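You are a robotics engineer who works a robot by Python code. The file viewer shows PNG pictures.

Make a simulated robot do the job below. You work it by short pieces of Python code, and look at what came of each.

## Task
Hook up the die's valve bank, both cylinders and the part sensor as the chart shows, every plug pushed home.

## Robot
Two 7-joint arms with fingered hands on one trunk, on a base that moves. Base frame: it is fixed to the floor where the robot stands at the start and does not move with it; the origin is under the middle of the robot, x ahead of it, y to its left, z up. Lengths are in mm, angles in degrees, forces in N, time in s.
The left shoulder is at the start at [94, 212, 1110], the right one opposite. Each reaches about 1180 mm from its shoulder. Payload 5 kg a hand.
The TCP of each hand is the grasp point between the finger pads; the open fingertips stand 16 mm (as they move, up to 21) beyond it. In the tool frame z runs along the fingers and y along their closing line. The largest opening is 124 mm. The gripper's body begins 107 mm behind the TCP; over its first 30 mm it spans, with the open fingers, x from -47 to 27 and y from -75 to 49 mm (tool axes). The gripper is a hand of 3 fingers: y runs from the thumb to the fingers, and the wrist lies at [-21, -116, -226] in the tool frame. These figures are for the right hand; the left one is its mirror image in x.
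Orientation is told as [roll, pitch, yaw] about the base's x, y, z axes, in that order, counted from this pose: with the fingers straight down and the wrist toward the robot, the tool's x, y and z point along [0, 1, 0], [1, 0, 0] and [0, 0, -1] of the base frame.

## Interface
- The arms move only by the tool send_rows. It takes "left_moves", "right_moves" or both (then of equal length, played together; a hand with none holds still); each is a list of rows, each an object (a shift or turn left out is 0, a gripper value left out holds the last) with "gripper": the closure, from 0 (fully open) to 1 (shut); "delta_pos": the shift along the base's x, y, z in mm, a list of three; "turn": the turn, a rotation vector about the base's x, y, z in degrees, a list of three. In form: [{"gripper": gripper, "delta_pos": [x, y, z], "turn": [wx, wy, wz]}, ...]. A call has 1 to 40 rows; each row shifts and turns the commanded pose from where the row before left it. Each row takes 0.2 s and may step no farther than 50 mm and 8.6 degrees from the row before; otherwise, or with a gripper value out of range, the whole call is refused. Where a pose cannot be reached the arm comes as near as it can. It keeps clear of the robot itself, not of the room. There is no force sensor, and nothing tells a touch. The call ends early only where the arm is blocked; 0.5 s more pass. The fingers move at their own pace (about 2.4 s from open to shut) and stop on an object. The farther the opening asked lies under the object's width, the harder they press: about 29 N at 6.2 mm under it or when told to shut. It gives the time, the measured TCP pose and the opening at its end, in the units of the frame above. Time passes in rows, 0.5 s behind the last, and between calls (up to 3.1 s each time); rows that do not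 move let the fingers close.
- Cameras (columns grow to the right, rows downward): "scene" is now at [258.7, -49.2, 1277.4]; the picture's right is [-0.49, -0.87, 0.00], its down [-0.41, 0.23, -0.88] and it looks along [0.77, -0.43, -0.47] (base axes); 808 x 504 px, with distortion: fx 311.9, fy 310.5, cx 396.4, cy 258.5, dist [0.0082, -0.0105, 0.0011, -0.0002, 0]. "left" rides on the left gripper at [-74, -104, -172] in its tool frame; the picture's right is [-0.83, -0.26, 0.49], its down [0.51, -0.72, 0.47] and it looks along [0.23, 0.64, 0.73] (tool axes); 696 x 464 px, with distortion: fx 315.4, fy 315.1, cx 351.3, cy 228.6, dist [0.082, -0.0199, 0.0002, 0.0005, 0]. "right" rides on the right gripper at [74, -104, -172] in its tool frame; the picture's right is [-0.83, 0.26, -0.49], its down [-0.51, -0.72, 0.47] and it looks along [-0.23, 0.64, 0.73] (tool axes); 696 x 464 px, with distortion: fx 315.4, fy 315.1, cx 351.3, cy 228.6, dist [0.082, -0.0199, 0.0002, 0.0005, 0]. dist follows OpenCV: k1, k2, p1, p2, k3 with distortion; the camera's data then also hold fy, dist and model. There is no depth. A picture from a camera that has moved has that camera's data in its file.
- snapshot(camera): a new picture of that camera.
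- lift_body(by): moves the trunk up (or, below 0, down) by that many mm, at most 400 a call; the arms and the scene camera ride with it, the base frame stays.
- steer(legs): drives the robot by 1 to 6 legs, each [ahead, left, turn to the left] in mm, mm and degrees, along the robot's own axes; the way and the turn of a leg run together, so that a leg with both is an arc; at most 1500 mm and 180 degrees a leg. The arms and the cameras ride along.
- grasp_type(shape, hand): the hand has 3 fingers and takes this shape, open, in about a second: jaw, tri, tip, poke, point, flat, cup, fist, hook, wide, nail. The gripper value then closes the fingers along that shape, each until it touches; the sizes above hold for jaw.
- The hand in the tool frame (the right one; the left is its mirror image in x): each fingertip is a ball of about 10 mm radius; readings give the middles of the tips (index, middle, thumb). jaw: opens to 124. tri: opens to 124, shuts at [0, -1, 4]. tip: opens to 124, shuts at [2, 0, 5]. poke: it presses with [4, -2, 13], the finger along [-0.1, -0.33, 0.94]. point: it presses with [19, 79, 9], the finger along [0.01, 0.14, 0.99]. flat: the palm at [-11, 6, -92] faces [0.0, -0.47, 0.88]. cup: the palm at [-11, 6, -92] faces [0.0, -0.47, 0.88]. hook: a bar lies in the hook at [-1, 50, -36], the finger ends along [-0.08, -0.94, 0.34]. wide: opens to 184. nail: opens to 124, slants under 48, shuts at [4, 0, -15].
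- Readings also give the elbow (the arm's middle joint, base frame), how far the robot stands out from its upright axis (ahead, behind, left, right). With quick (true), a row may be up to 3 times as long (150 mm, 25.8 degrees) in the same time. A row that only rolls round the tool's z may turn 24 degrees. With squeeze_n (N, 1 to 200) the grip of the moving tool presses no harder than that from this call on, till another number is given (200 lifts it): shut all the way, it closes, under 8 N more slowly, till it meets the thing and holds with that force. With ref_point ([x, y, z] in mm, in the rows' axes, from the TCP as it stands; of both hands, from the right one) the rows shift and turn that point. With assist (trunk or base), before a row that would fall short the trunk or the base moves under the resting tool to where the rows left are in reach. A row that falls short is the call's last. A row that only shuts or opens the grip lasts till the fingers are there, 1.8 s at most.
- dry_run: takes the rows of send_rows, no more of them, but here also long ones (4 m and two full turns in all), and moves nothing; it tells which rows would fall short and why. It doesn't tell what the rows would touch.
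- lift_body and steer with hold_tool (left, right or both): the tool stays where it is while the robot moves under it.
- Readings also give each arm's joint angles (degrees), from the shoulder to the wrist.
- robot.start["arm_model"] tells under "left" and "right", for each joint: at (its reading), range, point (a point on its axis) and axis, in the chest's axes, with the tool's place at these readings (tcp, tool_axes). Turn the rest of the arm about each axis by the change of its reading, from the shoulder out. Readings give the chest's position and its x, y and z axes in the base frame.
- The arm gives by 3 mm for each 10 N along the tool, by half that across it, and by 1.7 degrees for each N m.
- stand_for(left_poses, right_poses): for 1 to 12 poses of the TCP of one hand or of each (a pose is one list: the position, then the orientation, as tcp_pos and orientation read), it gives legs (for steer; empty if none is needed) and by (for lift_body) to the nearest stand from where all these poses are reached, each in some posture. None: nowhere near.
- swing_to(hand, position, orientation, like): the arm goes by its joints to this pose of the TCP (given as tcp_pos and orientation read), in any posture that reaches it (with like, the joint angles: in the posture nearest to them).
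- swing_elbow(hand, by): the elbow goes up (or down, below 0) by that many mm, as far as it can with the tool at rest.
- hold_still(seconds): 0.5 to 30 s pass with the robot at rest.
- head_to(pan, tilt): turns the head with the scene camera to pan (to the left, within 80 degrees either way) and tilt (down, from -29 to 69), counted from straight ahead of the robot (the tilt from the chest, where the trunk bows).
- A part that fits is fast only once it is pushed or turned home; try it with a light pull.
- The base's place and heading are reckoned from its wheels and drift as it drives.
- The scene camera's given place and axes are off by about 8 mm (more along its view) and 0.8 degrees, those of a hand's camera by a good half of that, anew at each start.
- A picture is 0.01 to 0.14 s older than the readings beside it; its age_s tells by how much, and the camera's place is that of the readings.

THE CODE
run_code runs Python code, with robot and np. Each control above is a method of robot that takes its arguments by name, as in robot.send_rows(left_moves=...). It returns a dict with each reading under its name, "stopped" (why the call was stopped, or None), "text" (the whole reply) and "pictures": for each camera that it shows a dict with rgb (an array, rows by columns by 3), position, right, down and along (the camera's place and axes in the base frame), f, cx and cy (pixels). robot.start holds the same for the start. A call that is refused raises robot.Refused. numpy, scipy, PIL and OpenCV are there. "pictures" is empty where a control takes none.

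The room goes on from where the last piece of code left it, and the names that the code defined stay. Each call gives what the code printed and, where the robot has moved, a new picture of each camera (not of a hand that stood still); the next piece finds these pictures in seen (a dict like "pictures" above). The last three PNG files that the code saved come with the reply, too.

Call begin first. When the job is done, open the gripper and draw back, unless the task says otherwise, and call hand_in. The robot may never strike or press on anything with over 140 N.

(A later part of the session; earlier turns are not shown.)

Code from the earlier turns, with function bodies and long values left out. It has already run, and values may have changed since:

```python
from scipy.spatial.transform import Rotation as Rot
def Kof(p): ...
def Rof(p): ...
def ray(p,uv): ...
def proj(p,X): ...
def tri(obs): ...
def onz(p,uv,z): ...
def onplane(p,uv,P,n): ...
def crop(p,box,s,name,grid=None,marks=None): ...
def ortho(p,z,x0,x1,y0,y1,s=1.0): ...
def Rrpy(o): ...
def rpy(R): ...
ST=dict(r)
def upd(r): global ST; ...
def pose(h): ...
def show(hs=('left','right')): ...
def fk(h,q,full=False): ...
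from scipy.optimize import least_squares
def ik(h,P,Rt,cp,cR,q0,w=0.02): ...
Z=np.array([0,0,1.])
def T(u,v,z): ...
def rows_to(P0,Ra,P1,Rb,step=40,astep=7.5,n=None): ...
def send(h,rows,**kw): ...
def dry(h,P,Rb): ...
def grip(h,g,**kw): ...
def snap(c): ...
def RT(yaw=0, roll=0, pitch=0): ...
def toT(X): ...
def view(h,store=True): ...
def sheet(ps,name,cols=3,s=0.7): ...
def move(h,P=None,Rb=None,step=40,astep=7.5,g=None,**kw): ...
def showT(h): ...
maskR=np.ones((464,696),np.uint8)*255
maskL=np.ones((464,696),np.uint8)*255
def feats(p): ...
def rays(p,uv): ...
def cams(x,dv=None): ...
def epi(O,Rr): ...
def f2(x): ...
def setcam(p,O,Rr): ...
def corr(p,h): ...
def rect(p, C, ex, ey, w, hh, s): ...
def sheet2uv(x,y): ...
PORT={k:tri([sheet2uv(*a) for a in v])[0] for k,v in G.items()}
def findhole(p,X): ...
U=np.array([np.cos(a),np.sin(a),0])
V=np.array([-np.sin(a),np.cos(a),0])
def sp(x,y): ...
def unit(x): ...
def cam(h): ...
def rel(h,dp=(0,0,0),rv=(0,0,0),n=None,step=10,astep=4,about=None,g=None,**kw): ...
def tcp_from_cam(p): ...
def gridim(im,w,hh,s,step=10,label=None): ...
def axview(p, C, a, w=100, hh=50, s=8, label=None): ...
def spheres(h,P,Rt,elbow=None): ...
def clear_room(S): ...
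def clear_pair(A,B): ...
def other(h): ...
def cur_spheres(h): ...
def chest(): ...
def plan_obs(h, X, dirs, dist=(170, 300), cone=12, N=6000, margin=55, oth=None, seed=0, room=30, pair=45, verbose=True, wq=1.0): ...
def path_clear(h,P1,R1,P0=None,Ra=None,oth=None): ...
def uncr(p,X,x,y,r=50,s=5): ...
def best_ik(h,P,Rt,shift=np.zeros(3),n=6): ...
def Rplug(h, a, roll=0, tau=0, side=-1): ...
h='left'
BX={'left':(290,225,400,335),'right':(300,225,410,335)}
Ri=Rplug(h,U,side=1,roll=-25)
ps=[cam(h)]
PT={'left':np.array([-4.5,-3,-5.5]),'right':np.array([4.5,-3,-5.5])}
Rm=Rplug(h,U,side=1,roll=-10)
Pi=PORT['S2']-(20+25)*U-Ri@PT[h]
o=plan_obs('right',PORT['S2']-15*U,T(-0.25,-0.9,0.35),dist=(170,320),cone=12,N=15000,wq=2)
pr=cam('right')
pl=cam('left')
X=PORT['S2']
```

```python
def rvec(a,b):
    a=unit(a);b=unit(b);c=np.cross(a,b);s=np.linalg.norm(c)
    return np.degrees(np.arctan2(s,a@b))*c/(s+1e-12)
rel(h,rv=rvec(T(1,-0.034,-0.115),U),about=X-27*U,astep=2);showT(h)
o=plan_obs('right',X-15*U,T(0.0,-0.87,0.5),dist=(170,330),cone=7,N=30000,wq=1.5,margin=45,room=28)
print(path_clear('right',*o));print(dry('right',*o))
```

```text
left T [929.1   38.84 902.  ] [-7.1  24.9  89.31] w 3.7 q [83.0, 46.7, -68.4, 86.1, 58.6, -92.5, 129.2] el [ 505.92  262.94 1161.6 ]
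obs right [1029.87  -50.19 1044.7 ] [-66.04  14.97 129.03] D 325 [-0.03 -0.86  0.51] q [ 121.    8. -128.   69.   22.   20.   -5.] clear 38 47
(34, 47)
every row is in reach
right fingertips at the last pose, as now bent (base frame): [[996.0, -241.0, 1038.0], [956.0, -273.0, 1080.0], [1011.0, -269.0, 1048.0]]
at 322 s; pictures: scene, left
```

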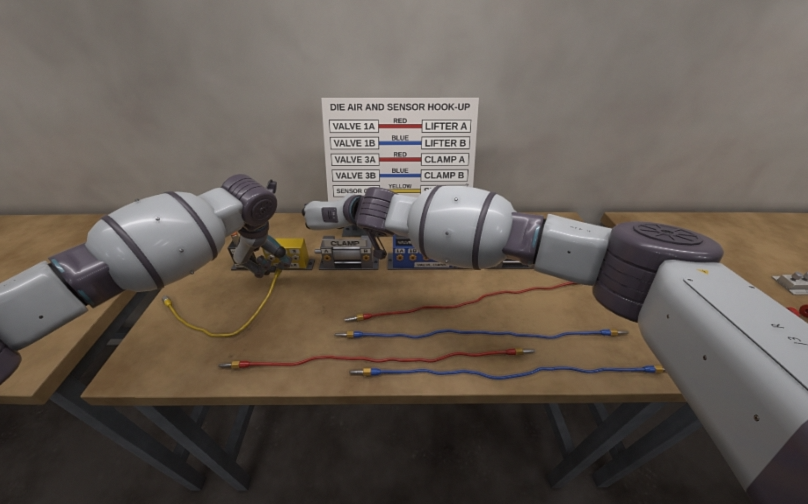

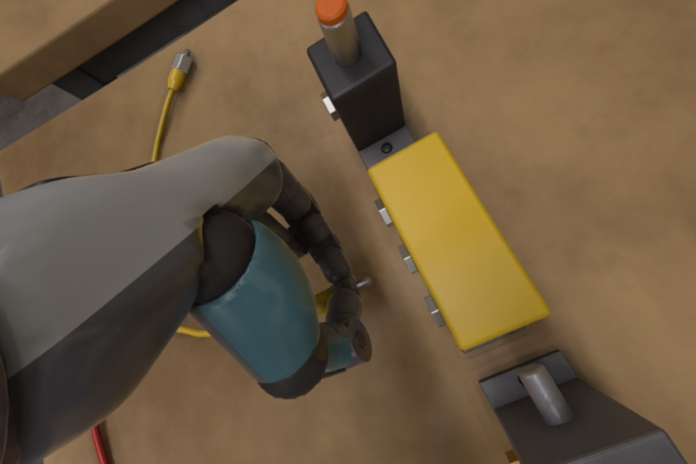

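```python
def enh(im,gain=None):
    im=np.array(im).astype(float);hi=np.percentile(im.max(2),97)
    return (np.clip(im/hi,0,1)**0.8*255).astype('u1')
def axview(p,C,a,w=100,hh=50,s=8,label=None):
    d=np.array(C)-p['position'];d=unit(d-a*(d@a));n=np.cross(d,a)
    return gridim(enh(rect(p,C,a,n,w,hh,s)),w,hh,s,label=(label or '')+' down=%s'%toT(n)),n
def reg(p,near=None,verbose=True,skip=()):
    # small turn of the camera so that the visible port holes fit the map
    obs=[]
    for k,Xp in PORT.items():
        if k in skip or k in DONE:continue
        uv=proj(p,Xp);d=Xp-p['position'];dist=np.linalg.norm(d)
        if not(8<uv[0]<688 and 8<uv[1]<456) or d@p['along']<0.5*dist or dist>480 or d@U/dist<0.2:continue
        if (maskR if p['h']=='right' else maskL)[int(uv[1]),int(uv[0])]==0:continue
        f=findhole(p,Xp)
        if f is None or np.linalg.norm(f[0]-Xp)>6 or not 4.5<f[1]<8.5:continue
        obs.append((k,Xp,proj(p,f[0])))
    if not obs:
        if verbose:print('reg: no holes')
        return p
    def mk(x):return setcam(p,p['position']+x[:3],Rot.from_rotvec(np.radians(x[3:])).as_matrix()@Rof(p))
    def f(x):
        q=mk(x);e=np.concatenate([proj(q,Xp)-uv for k,Xp,uv in obs])/0.25
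        return np.r_[np.sign(e)*np.sqrt(2*np.log1p(e*e/2)),x[:3]/0.7,x[3:]/0.12]
    x=least_squares(f,np.zeros(6)).x;q=mk(x)
    if verbose:print('reg',[(k,(proj(p,Xp)-uv).round(1).tolist(),(proj(q,Xp)-uv).round(1).tolist()) for k,Xp,uv in obs],toT(x[:3]),x[3:])
    return q
DONE=set()
rel(h,-70*U,step=15);showT(h)
pr=reg(cam('right'));pl=cam('left')
Cm=X-100*U
sheet([axview(q,Cm,U,w=100,hh=50,s=10)[0] for q in (pl,pr)],'a.png',cols=1,s=1)
```

```text
left T [860.05  38.02 901.8 ] [-7.1  24.9  89.31] w 3.7 q [78.8, 53.1, -66.9, 98.6, 58.7, -94.0, 134.9] el [ 458.68  299.57 1158.7 ]
reg [('S1', [-1.3, 0.1], [-0.1, 0.1]), ('S2', [-1.2, -0.1], [0.1, -0.0]), ('S3', [-1.4, -0.1], [0.1, -0.1]), ('CA', [-2.4, 0.1], [-0.1, 0.0])] [-0.19 -0.63 -0.59] [-0.03  0.05 -0.04]
at 324 s; pictures: scene, left, a.png
```

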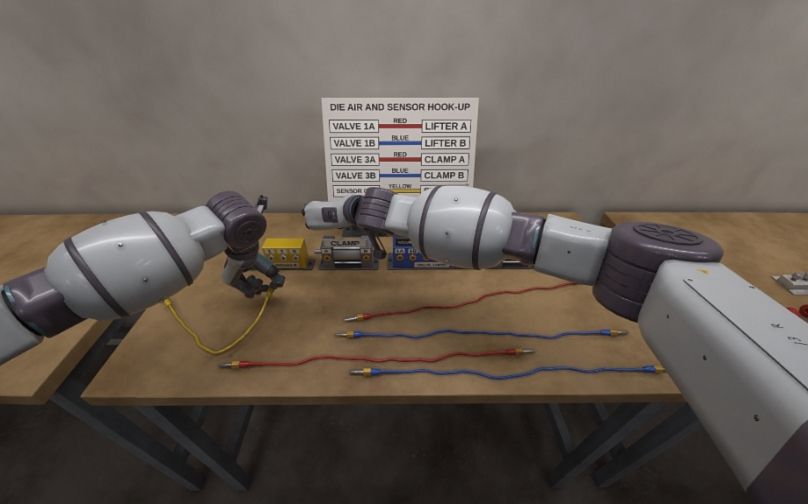

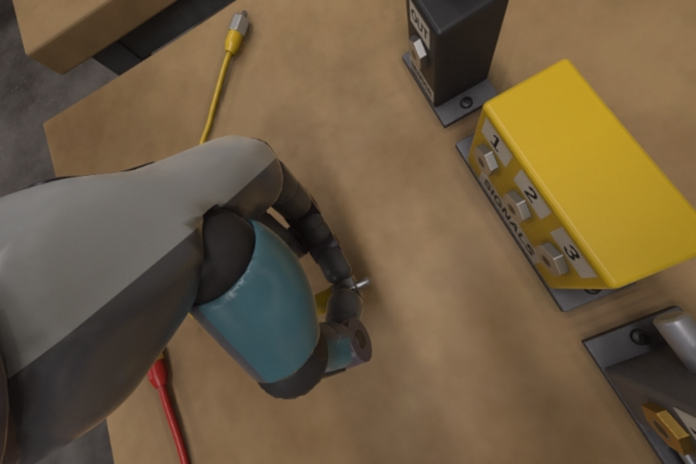

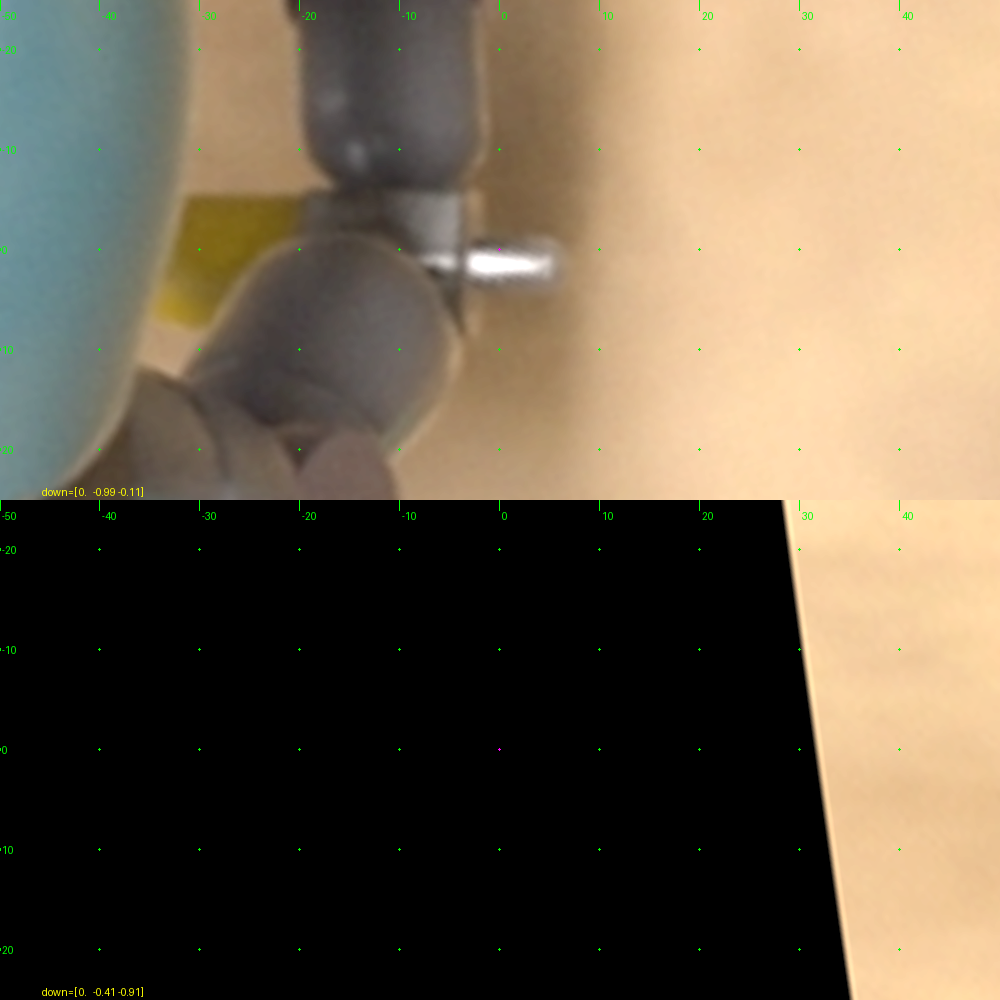

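```python
oth=np.r_[cur_spheres('left'),cur_spheres('left')+np.r_[100*U,0]]
o=plan_obs('right',X-60*U,T(-0.1,-0.93,0.35),dist=(170,330),cone=9,N=30000,wq=1.5,margin=90,room=28,oth=oth,pair=35)
pc=path_clear('right',*o);print(pc)
if min(pc)>22:
    move('right',*o,step=25);showT('right')
    pr=reg(cam('right'));pl=cam('left')
    sheet([axview(q,Cm,U,w=100,hh=50,s=10)[0] for q in (pl,pr)],'a.png',cols=1,s=1)
```

```text
obs right [ 996.65  -78.97 1031.08] [-68.05 -11.31 114.  ] D 303 [-0.15 -0.93  0.32] q [ 100.   22. -100.   81.   34.    7.  -20.] clear 34 51
(33, 52)
right T [ 996.84  -78.12 1032.1 ] [-68.4  -11.4  114.21] w 11.4 q [100.6, 21.9, -100.6, 81.0, 39.7, 7.3, -25.0] el [ 624.89 -631.83 1230.3 ]
reg [('CA', [-3.8, 1.5], [-0.1, 0.0])] [ 0.38 -0.82 -0.96] [-0.11  0.06 -0.07]
at 325 s; pictures: scene, right, a.png
```

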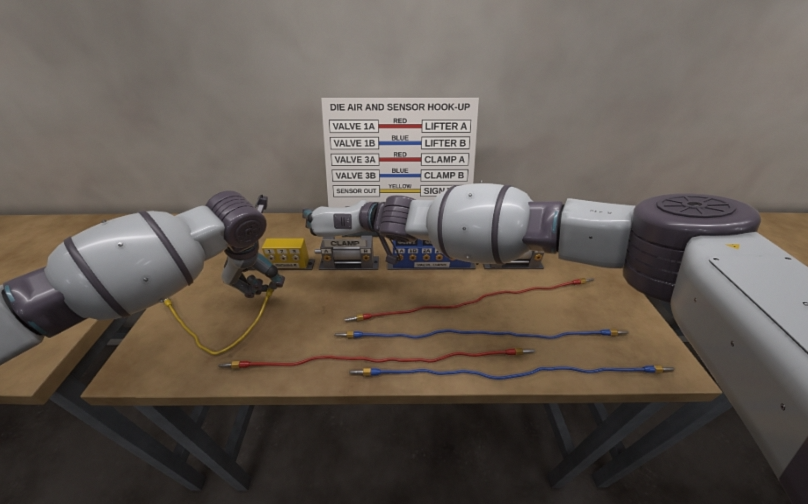

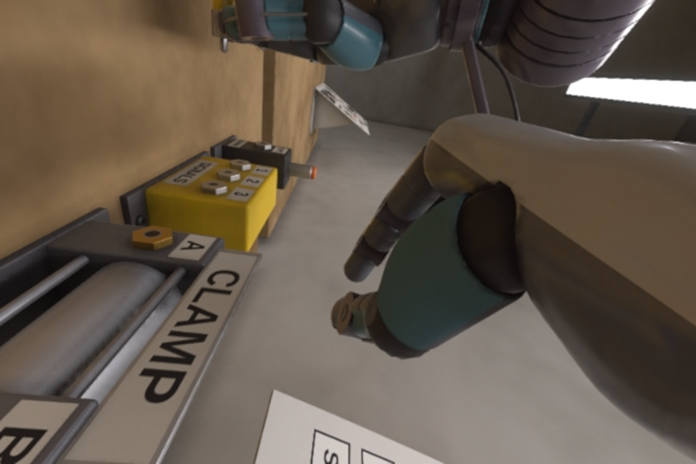

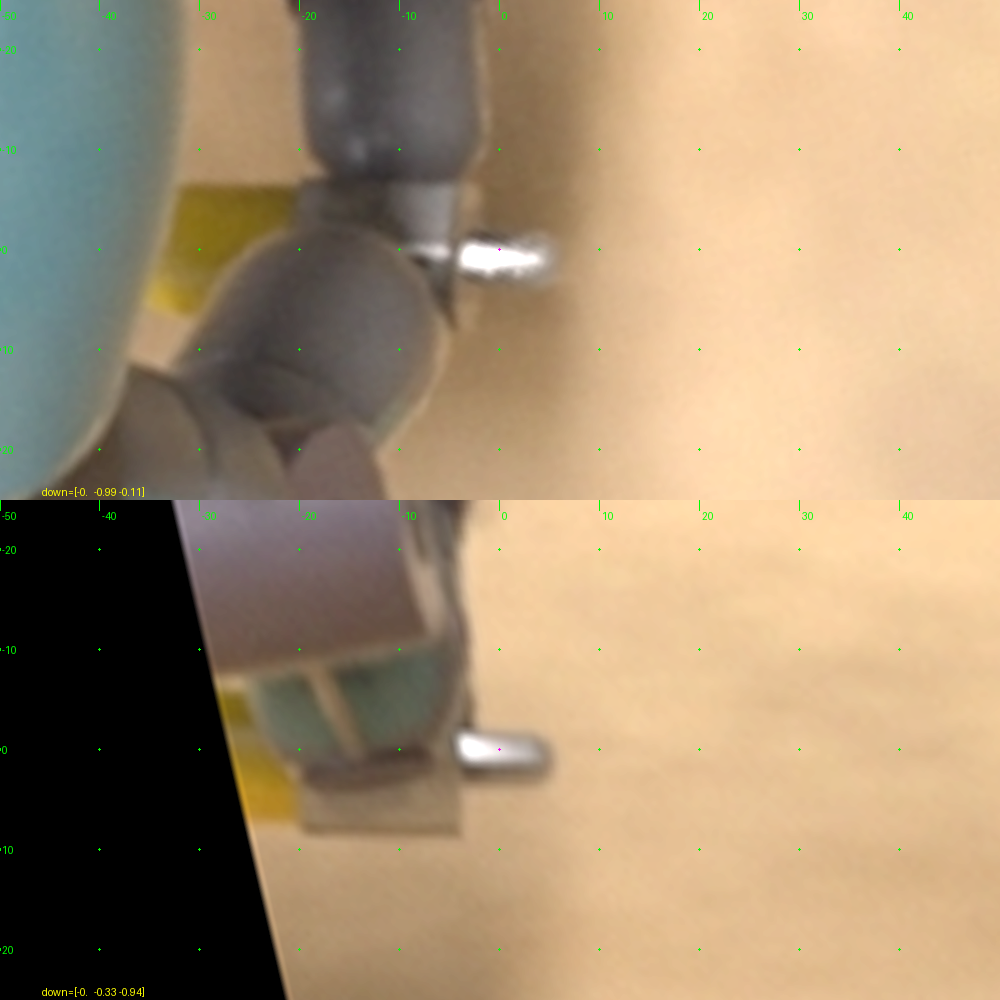

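```python
rel(h,89.5*U+1.0*V+0.4*Z,step=12);showT(h)
def look(h,X,off=-10,w=70,hh=40,s=12,name='a.png',doreg=False):
    pl=cam(h);pr=cam(other(h))
    if doreg:pr=reg(pr)
    sheet([axview(q,X+off*U,U,w=w,hh=hh,s=s)[0] for q in (pl,pr)],name,cols=1,s=1)
    return pl,pr
pl,pr=look(h,X,doreg=True)
```

```text
left T [948.18  36.43 901.7 ] [-7.2  25.1  89.21] w 3.7 q [83.5, 44.8, -68.4, 82.2, 58.1, -91.7, 127.2] el [ 514.53  252.35 1164.7 ]
reg [('CA', [-4.4, 1.4], [-0.1, 0.0])] [ 0.32 -0.89 -1.14] [-0.13  0.07 -0.07]
at 327 s; pictures: scene, left, a.png
```

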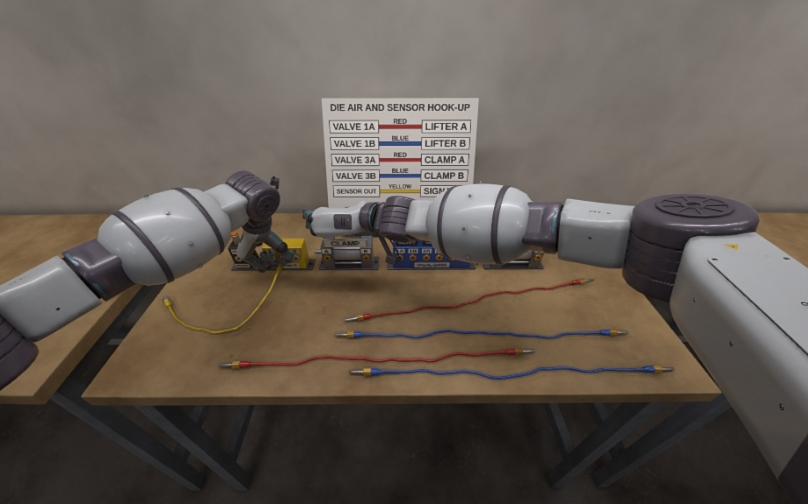

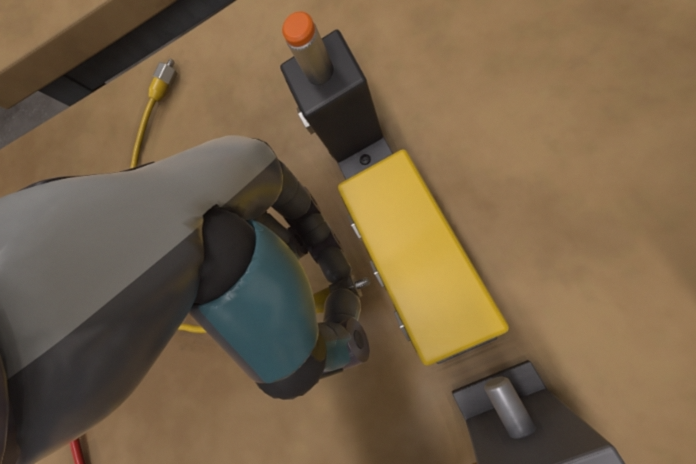

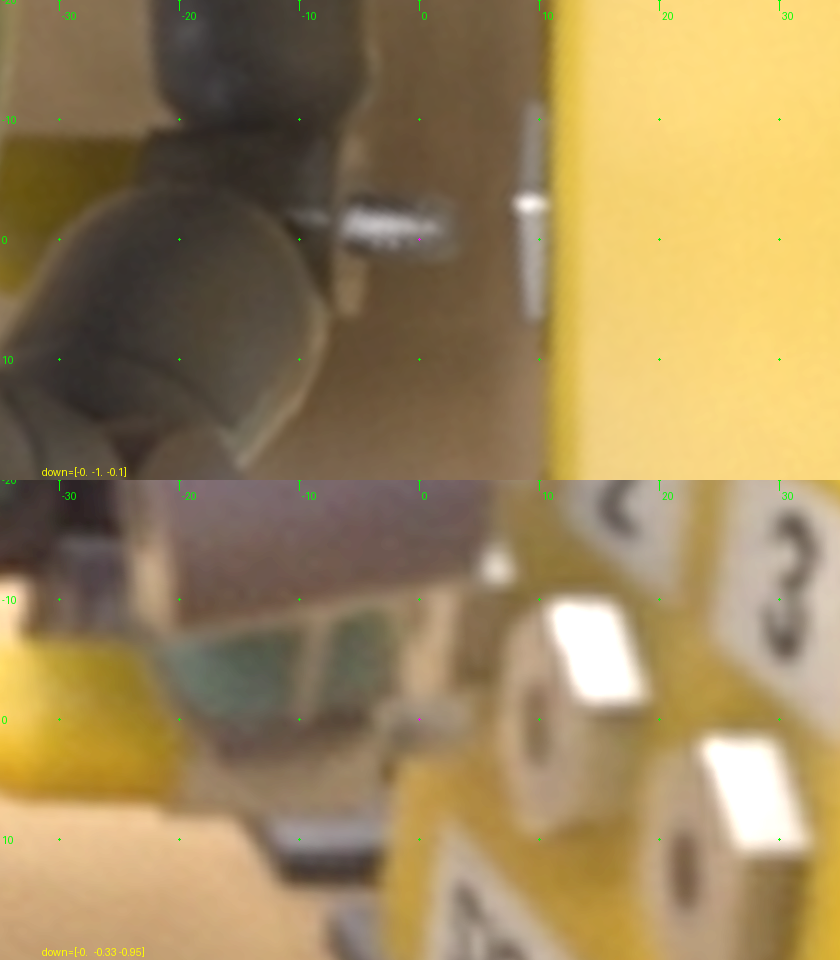

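```python
rel(h,1.15*V-0.5*Z,rv=1.5*Z,about=X-6.5*U,n=2)
rel(h,10.5*U,step=2);showT(h)
pl,pr=look(h,X,doreg=True)
```

```text
left T [959.12  40.82 900.  ] [-7.4  25.   90.31] w 3.0 q [83.7, 43.7, -68.1, 80.1, 57.8, -91.8, 127.4] el [ 523.4   243.46 1162.8 ]
reg [('CA', [-3.9, 1.4], [-0.1, 0.0])] [ 0.33 -0.81 -0.99] [-0.11  0.06 -0.07]
at 329 s; pictures: scene, left, a.png
```

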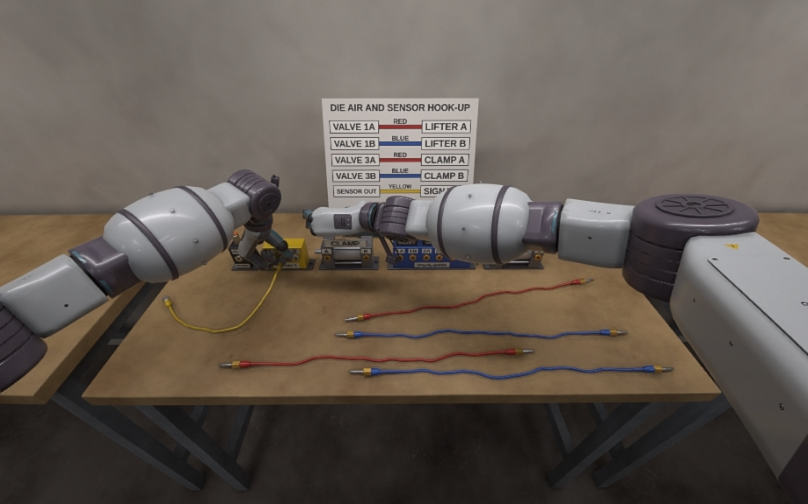

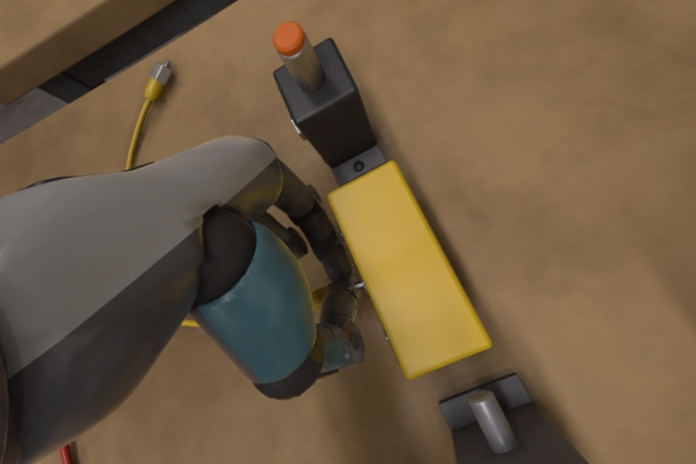

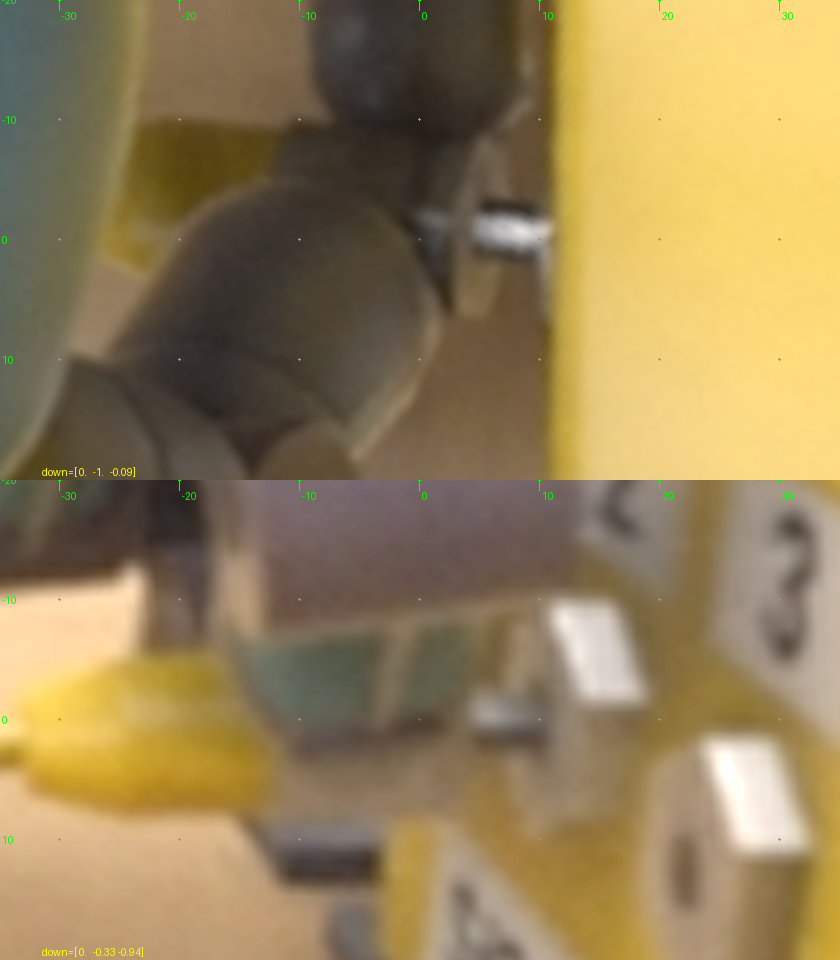

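```python
rel(h,-1.0*V,n=1);rel(h,6.5*U,step=1.5);showT(h);print(ST['left_fingertips'])
pl,pr=look(h,X,doreg=True)
```

```text
left T [961.9   40.68 900.7 ] [-7.5  24.9  90.51] w 3.0 q [83.9, 43.1, -68.0, 79.1, 57.7, -91.8, 127.0] el [ 523.73  237.91 1158.4 ]
[[-6.2, 11.7, -12.9], [12.2, -3.7, -70.5], [0.7, -14.8, -15.9]]
reg [('CA', [-1.4, 2.3], [-0.0, 0.1])] [ 0.74 -0.63 -0.26] [-0.06 -0.01 -0.1 ]
at 331 s; pictures: scene, left, a.png
```

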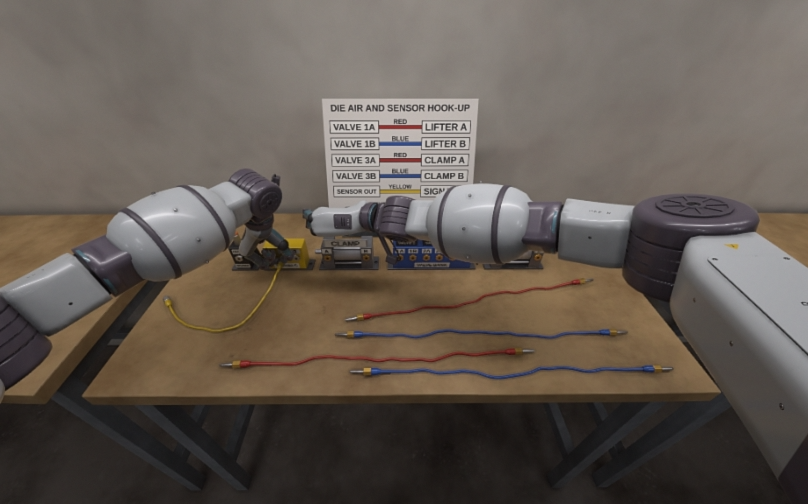

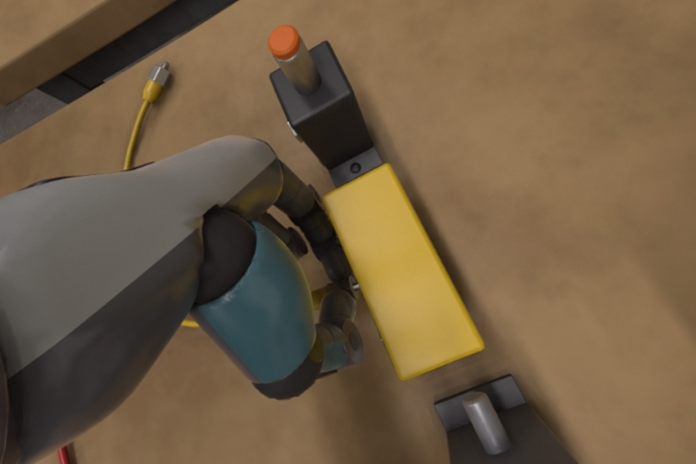

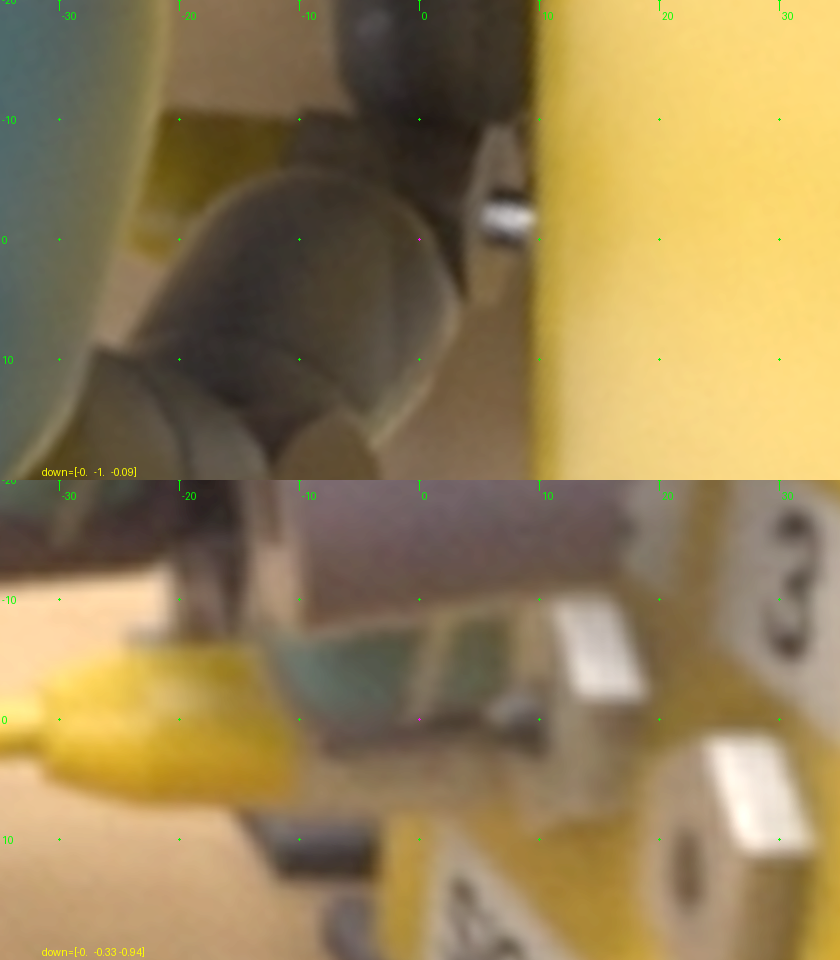

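```python
rel(h,-2.5*U,step=1.5);showT(h)
grip(h,0.88);showT(h)
rel(h,-6*U,step=3);showT(h);print(ST['left_fingertips'])
pl,pr=look(h,X,doreg=True)
```

```text
left T [961.53  40.5  900.8 ] [-7.6  24.9  90.51] w 3.1 q [83.8, 43.3, -68.0, 79.5, 57.6, -91.8, 127.2] el [ 523.48  240.1  1161.8 ]
left T [963.    37.84 901.5 ] [-7.5  24.9  90.51] w 15.8 q [83.9, 43.1, -68.0, 79.2, 57.6, -91.9, 127.1] el [ 525.94  239.59 1159.  ]
left T [956.9   38.22 902.4 ] [-7.4  25.   90.31] w 15.6 q [83.5, 43.7, -67.8, 80.5, 57.6, -92.0, 127.6] el [ 522.17  243.51 1160.3 ]
[[-5.8, 18.2, -13.3], [12.1, -2.5, -61.5], [-2.0, -18.5, -16.7]]
reg [('CA', [-1.8, 2.2], [-0.0, 0.1])] [ 0.67 -0.66 -0.38] [-0.07 -0.   -0.09]
at 334 s; pictures: scene, left, a.png
```

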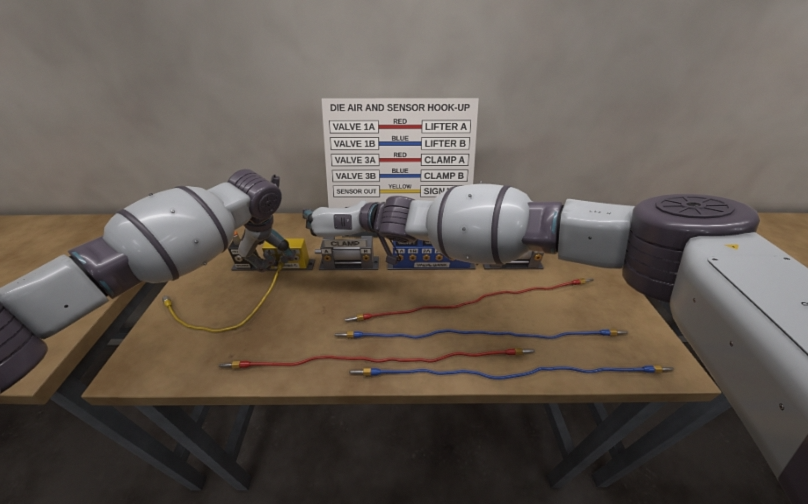

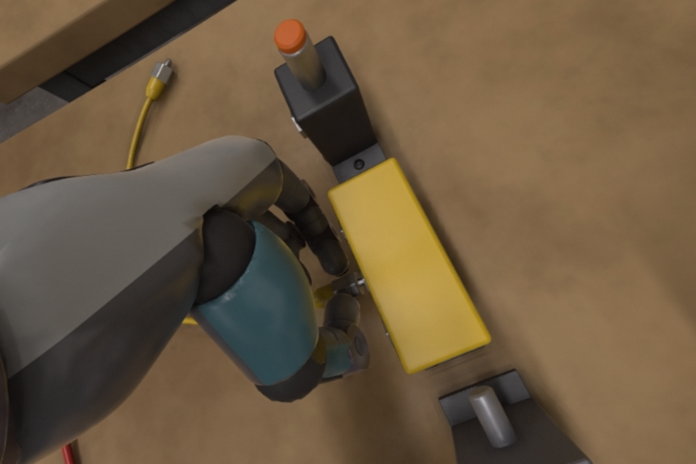

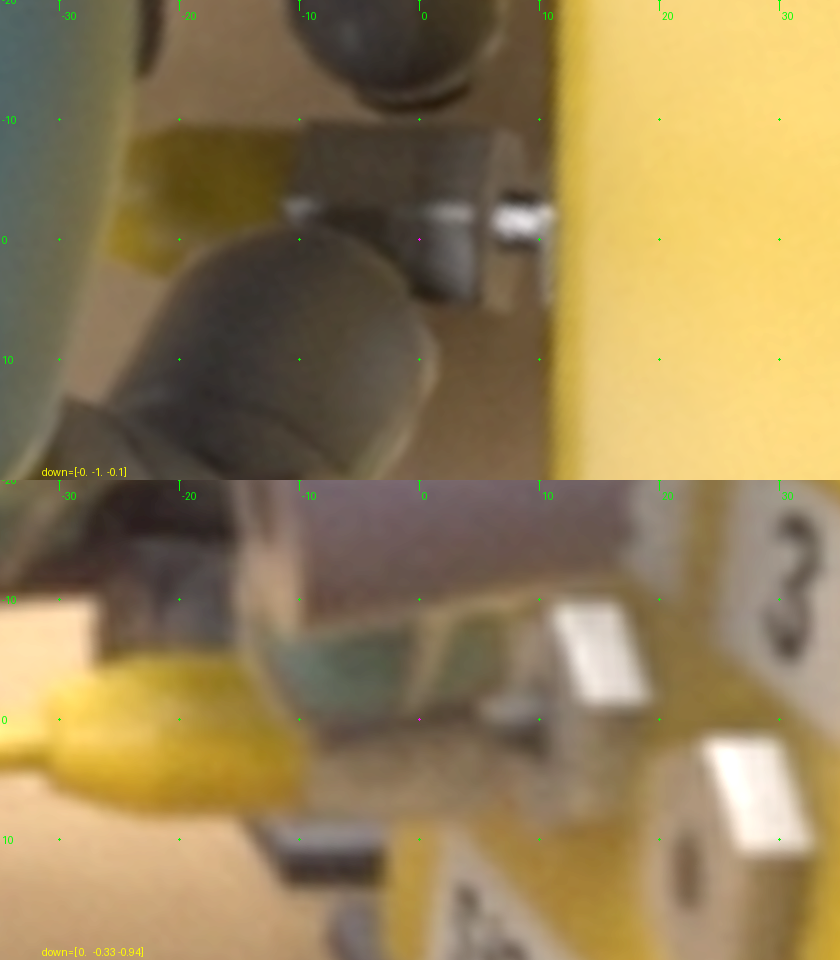

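```python
rel(h,-6*U+0.3*V,step=3)
grip(h,1.0,squeeze_n=10);rel(h,g=1.0,n=2,squeeze_n=25);showT(h);print(ST['left_fingertips'])
pl0,pr0=look(h,X,doreg=True,name='b.png')
rel(h,7*U,step=1.5);showT(h);print(ST['left_fingertips'])
pl,pr=look(h,X,doreg=True)
```

```text
left T [952.62  38.16 902.  ] [-7.4  24.9  90.21] w 5.9 q [83.2, 44.3, -67.7, 81.7, 57.6, -92.2, 128.0] el [ 516.75  245.05 1161.4 ]
[[-5.0, 13.2, -14.0], [11.7, -2.9, -71.7], [-2.5, -15.4, -15.9]]
reg [('CA', [-1.9, 2.3], [-0.0, 0.1])] [ 0.71 -0.7  -0.41] [-0.07  0.   -0.1 ]
left T [954.6   38.47 902.  ] [-7.4  24.7  90.31] w 4.7 q [83.3, 43.8, -67.6, 80.8, 57.5, -92.2, 127.6] el [ 519.07  244.2  1159.7 ]
[[-5.4, 12.7, -13.1], [11.7, -2.9, -71.7], [-1.3, -15.0, -15.8]]
reg: no holes
at 338 s; pictures: scene, left, b.png, a.png
```

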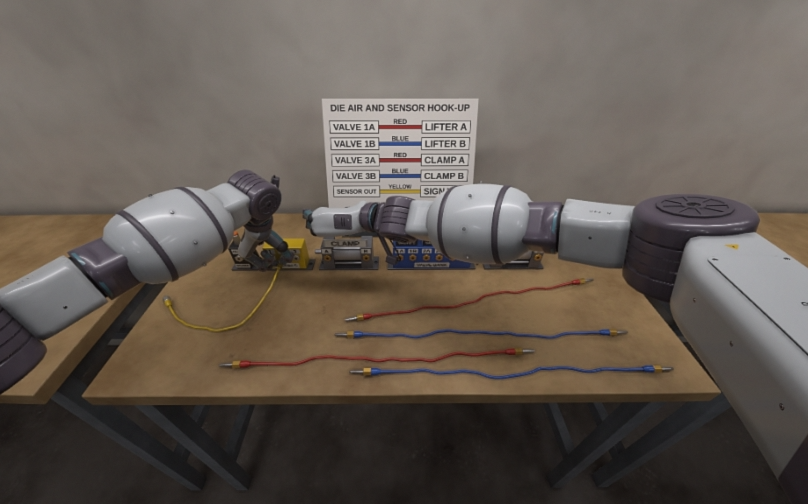

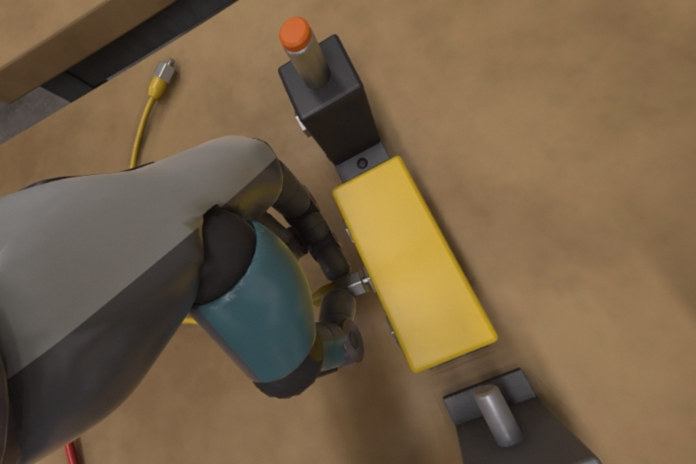

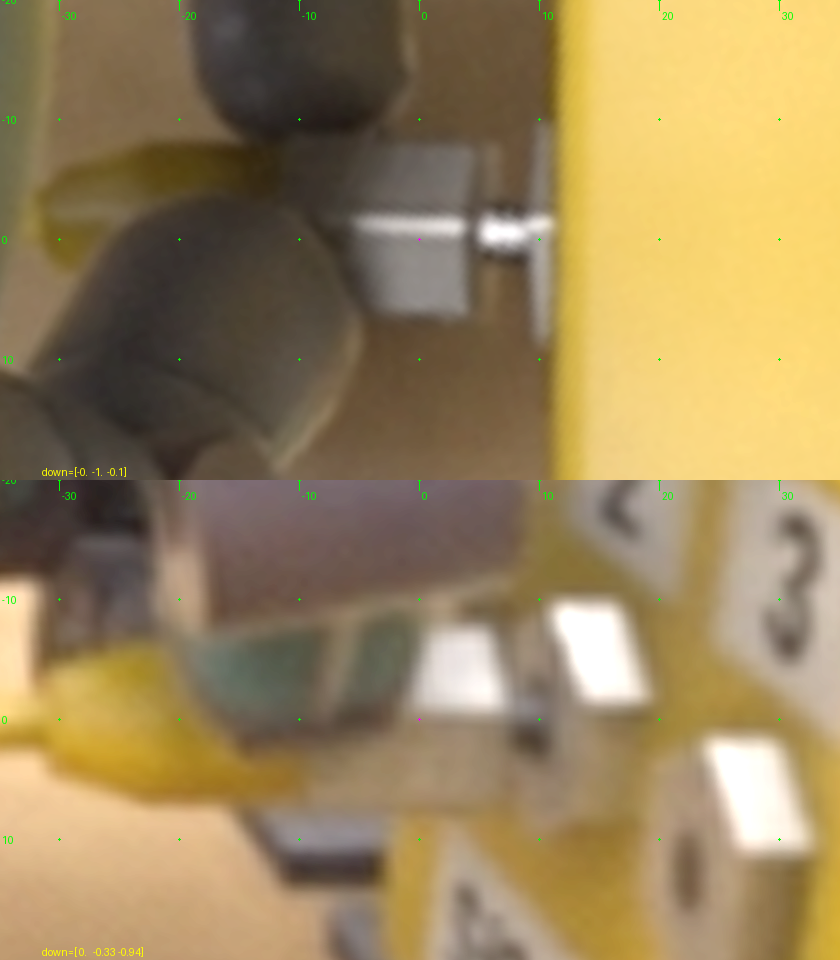

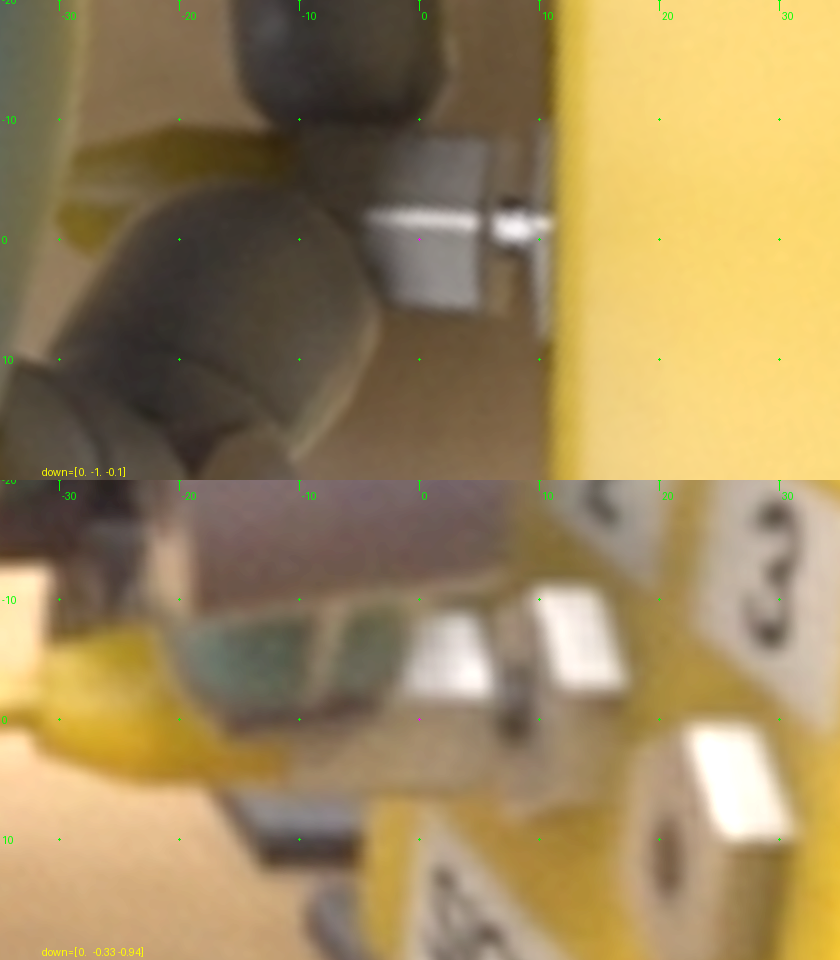

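```python
ims=[]
def side(p,X,w=70,hh=30,s=8,label=''):return axview(p,X-10*U,U,w=w,hh=hh,s=s,label=label)[0]
ims.append(side(cam('right'),X,label='pushed'))
tot=0
for d in (7,1,1,1):
    rel(h,-d*U,step=2);tot+=d;showT(h);ims.append(side(cam('right'),X,label='back %d'%tot))
sheet(ims,'a.png',cols=1,s=1)
```

```text
left T [953.38  38.42 900.8 ] [-7.5  25.   90.21] w 4.6 q [83.1, 44.2, -67.4, 81.5, 57.5, -92.3, 127.9] el [ 514.62  244.   1158.9 ]
left T [953.21  38.28 901.  ] [-7.4  25.   90.21] w 4.6 q [83.1, 44.2, -67.4, 81.5, 57.5, -92.3, 127.9] el [ 514.62  244.   1158.9 ]
left T [950.87  38.72 900.3 ] [-7.5  25.   90.21] w 4.5 q [82.9, 44.4, -67.4, 81.9, 57.5, -92.3, 128.0] el [ 514.67  247.68 1160.2 ]
left T [949.13  38.26 901.2 ] [-7.5  25.1  90.31] w 4.5 q [82.9, 44.6, -67.3, 82.3, 57.5, -92.4, 128.2] el [ 515.26  248.32 1155.5 ]
at 341 s; pictures: scene, left, a.png
```

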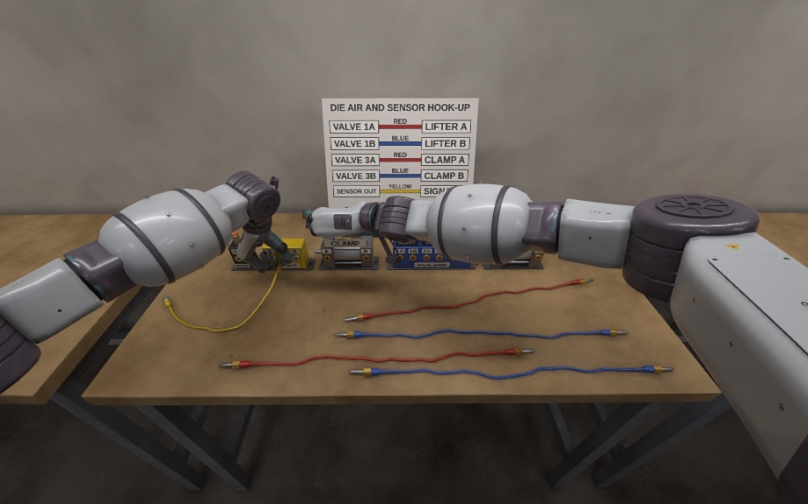

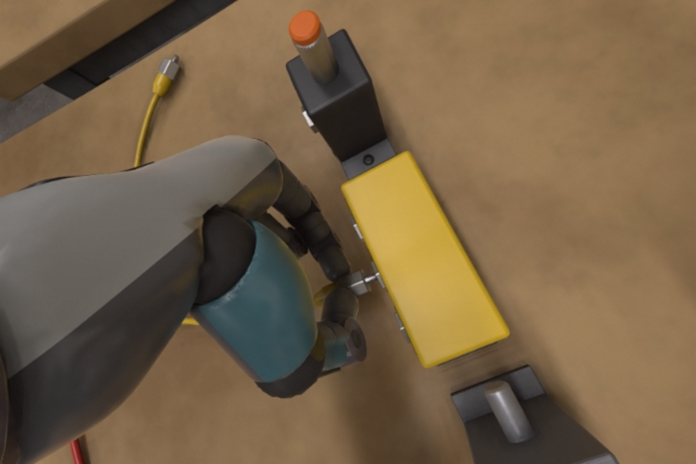

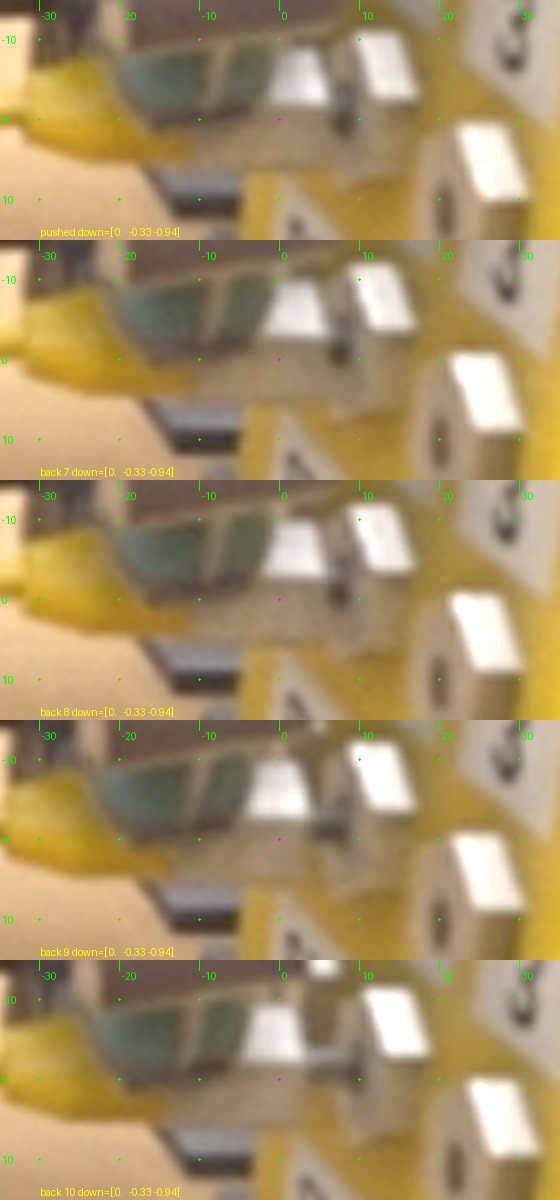

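```python
rel(h,g=1.0,n=1,squeeze_n=29)
ims=[];tot=-3
for d in (10,2,2,2):
    rel(h,d*U,step=1.5);tot+=d;showT(h);print(ST['left_fingertips']);ims+=[side(cam('right'),X,label='push %d'%tot),side(cam('left'),X)]
sheet(ims,'a.png',cols=2,s=1)
```

```text
left T [954.2   39.92 902.8 ] [-7.4  24.9  90.21] w 3.9 q [83.1, 43.8, -67.3, 80.7, 57.4, -92.3, 127.5] el [ 521.3   244.25 1162.1 ]
[[-5.5, 12.5, -14.4], [11.7, -2.9, -71.7], [-0.5, -14.8, -16.2]]
left T [956.3   39.63 902.  ] [-7.3  24.9  90.31] w 3.9 q [83.2, 43.7, -67.3, 80.5, 57.3, -92.3, 127.3] el [ 519.87  239.77 1158.6 ]
[[-5.5, 12.5, -14.4], [11.7, -2.9, -71.7], [-0.5, -14.8, -16.2]]
left T [958.54  39.17 902.2 ] [-7.4  24.9  90.41] w 3.9 q [83.3, 43.4, -67.2, 79.8, 57.3, -92.3, 127.1] el [ 522.58  242.98 1158.3 ]
[[-5.5, 12.5, -14.4], [11.7, -2.9, -71.7], [-0.5, -14.8, -16.2]]
left T [958.73  39.21 902.1 ] [-7.4  24.9  90.41] w 3.9 q [83.3, 43.2, -67.2, 79.6, 57.2, -92.2, 127.0] el [ 518.7   239.02 1158.  ]
[[-5.5, 12.5, -14.4], [11.7, -2.9, -71.7], [-0.5, -14.8, -16.2]]
at 345 s; pictures: scene, left, a.png
```

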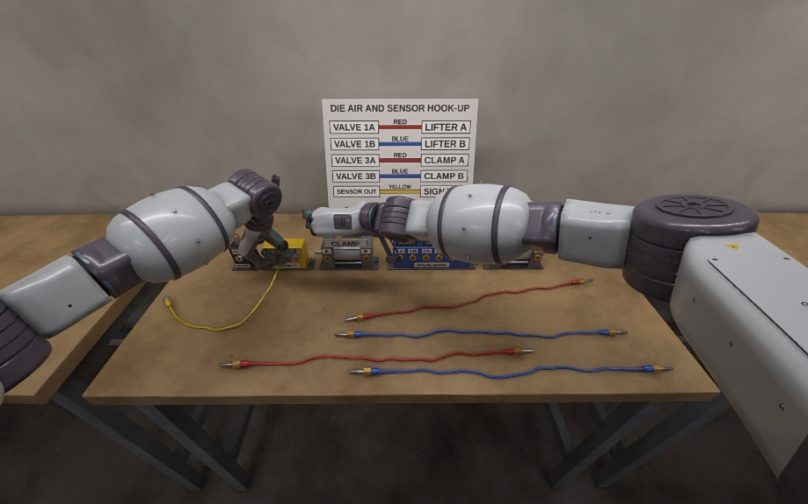

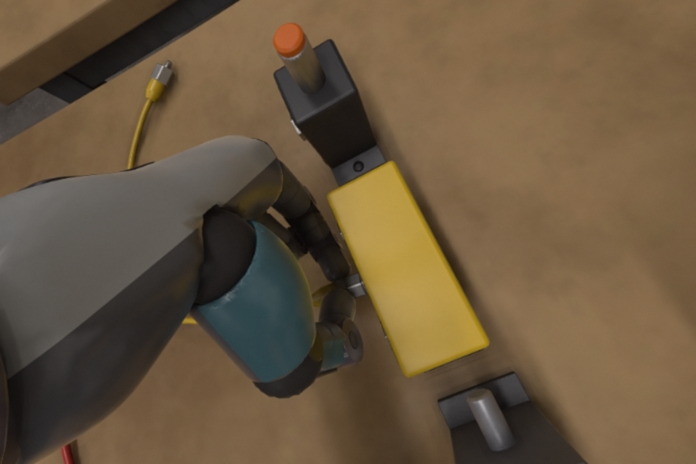

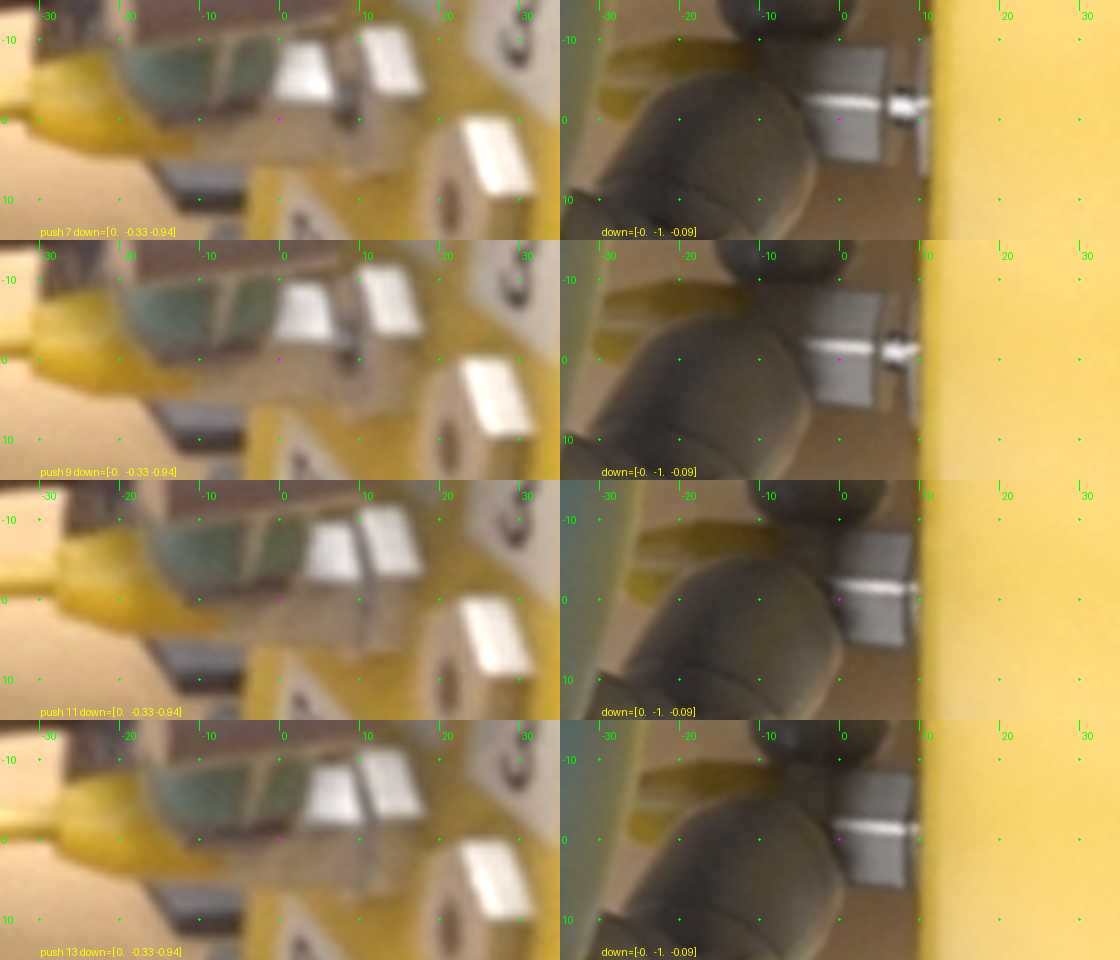

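```python
ims=[]
for d in (9.5,2.5):
    rel(h,-d*U,step=2);showT(h);ims+=[side(cam('right'),X,label='back %.1f'%d),side(cam('left'),X)]
rel(h,2*U,step=2)
grip(h,0.84);showT(h)
ims+=[side(cam('right'),X,label='open'),side(cam('left'),X)]
sheet(ims,'a.png',cols=2,s=1)
```

```text
left T [957.42  38.64 902.7 ] [-7.5  25.1  90.21] w 3.7 q [83.8, 44.0, -68.1, 80.9, 57.8, -91.9, 127.8] el [ 518.84  242.31 1163.2 ]
left T [955.29  38.61 901.2 ] [-7.5  25.1  90.21] w 3.8 q [83.7, 44.1, -68.0, 81.1, 57.8, -91.9, 127.9] el [ 518.24  244.23 1161.3 ]
left T [955.5   39.06 901.6 ] [-7.3  25.   90.31] w 19.8 q [83.6, 44.1, -68.0, 81.0, 57.9, -92.0, 127.8] el [ 517.28  243.93 1160.1 ]
at 348 s; pictures: scene, left, a.png
```

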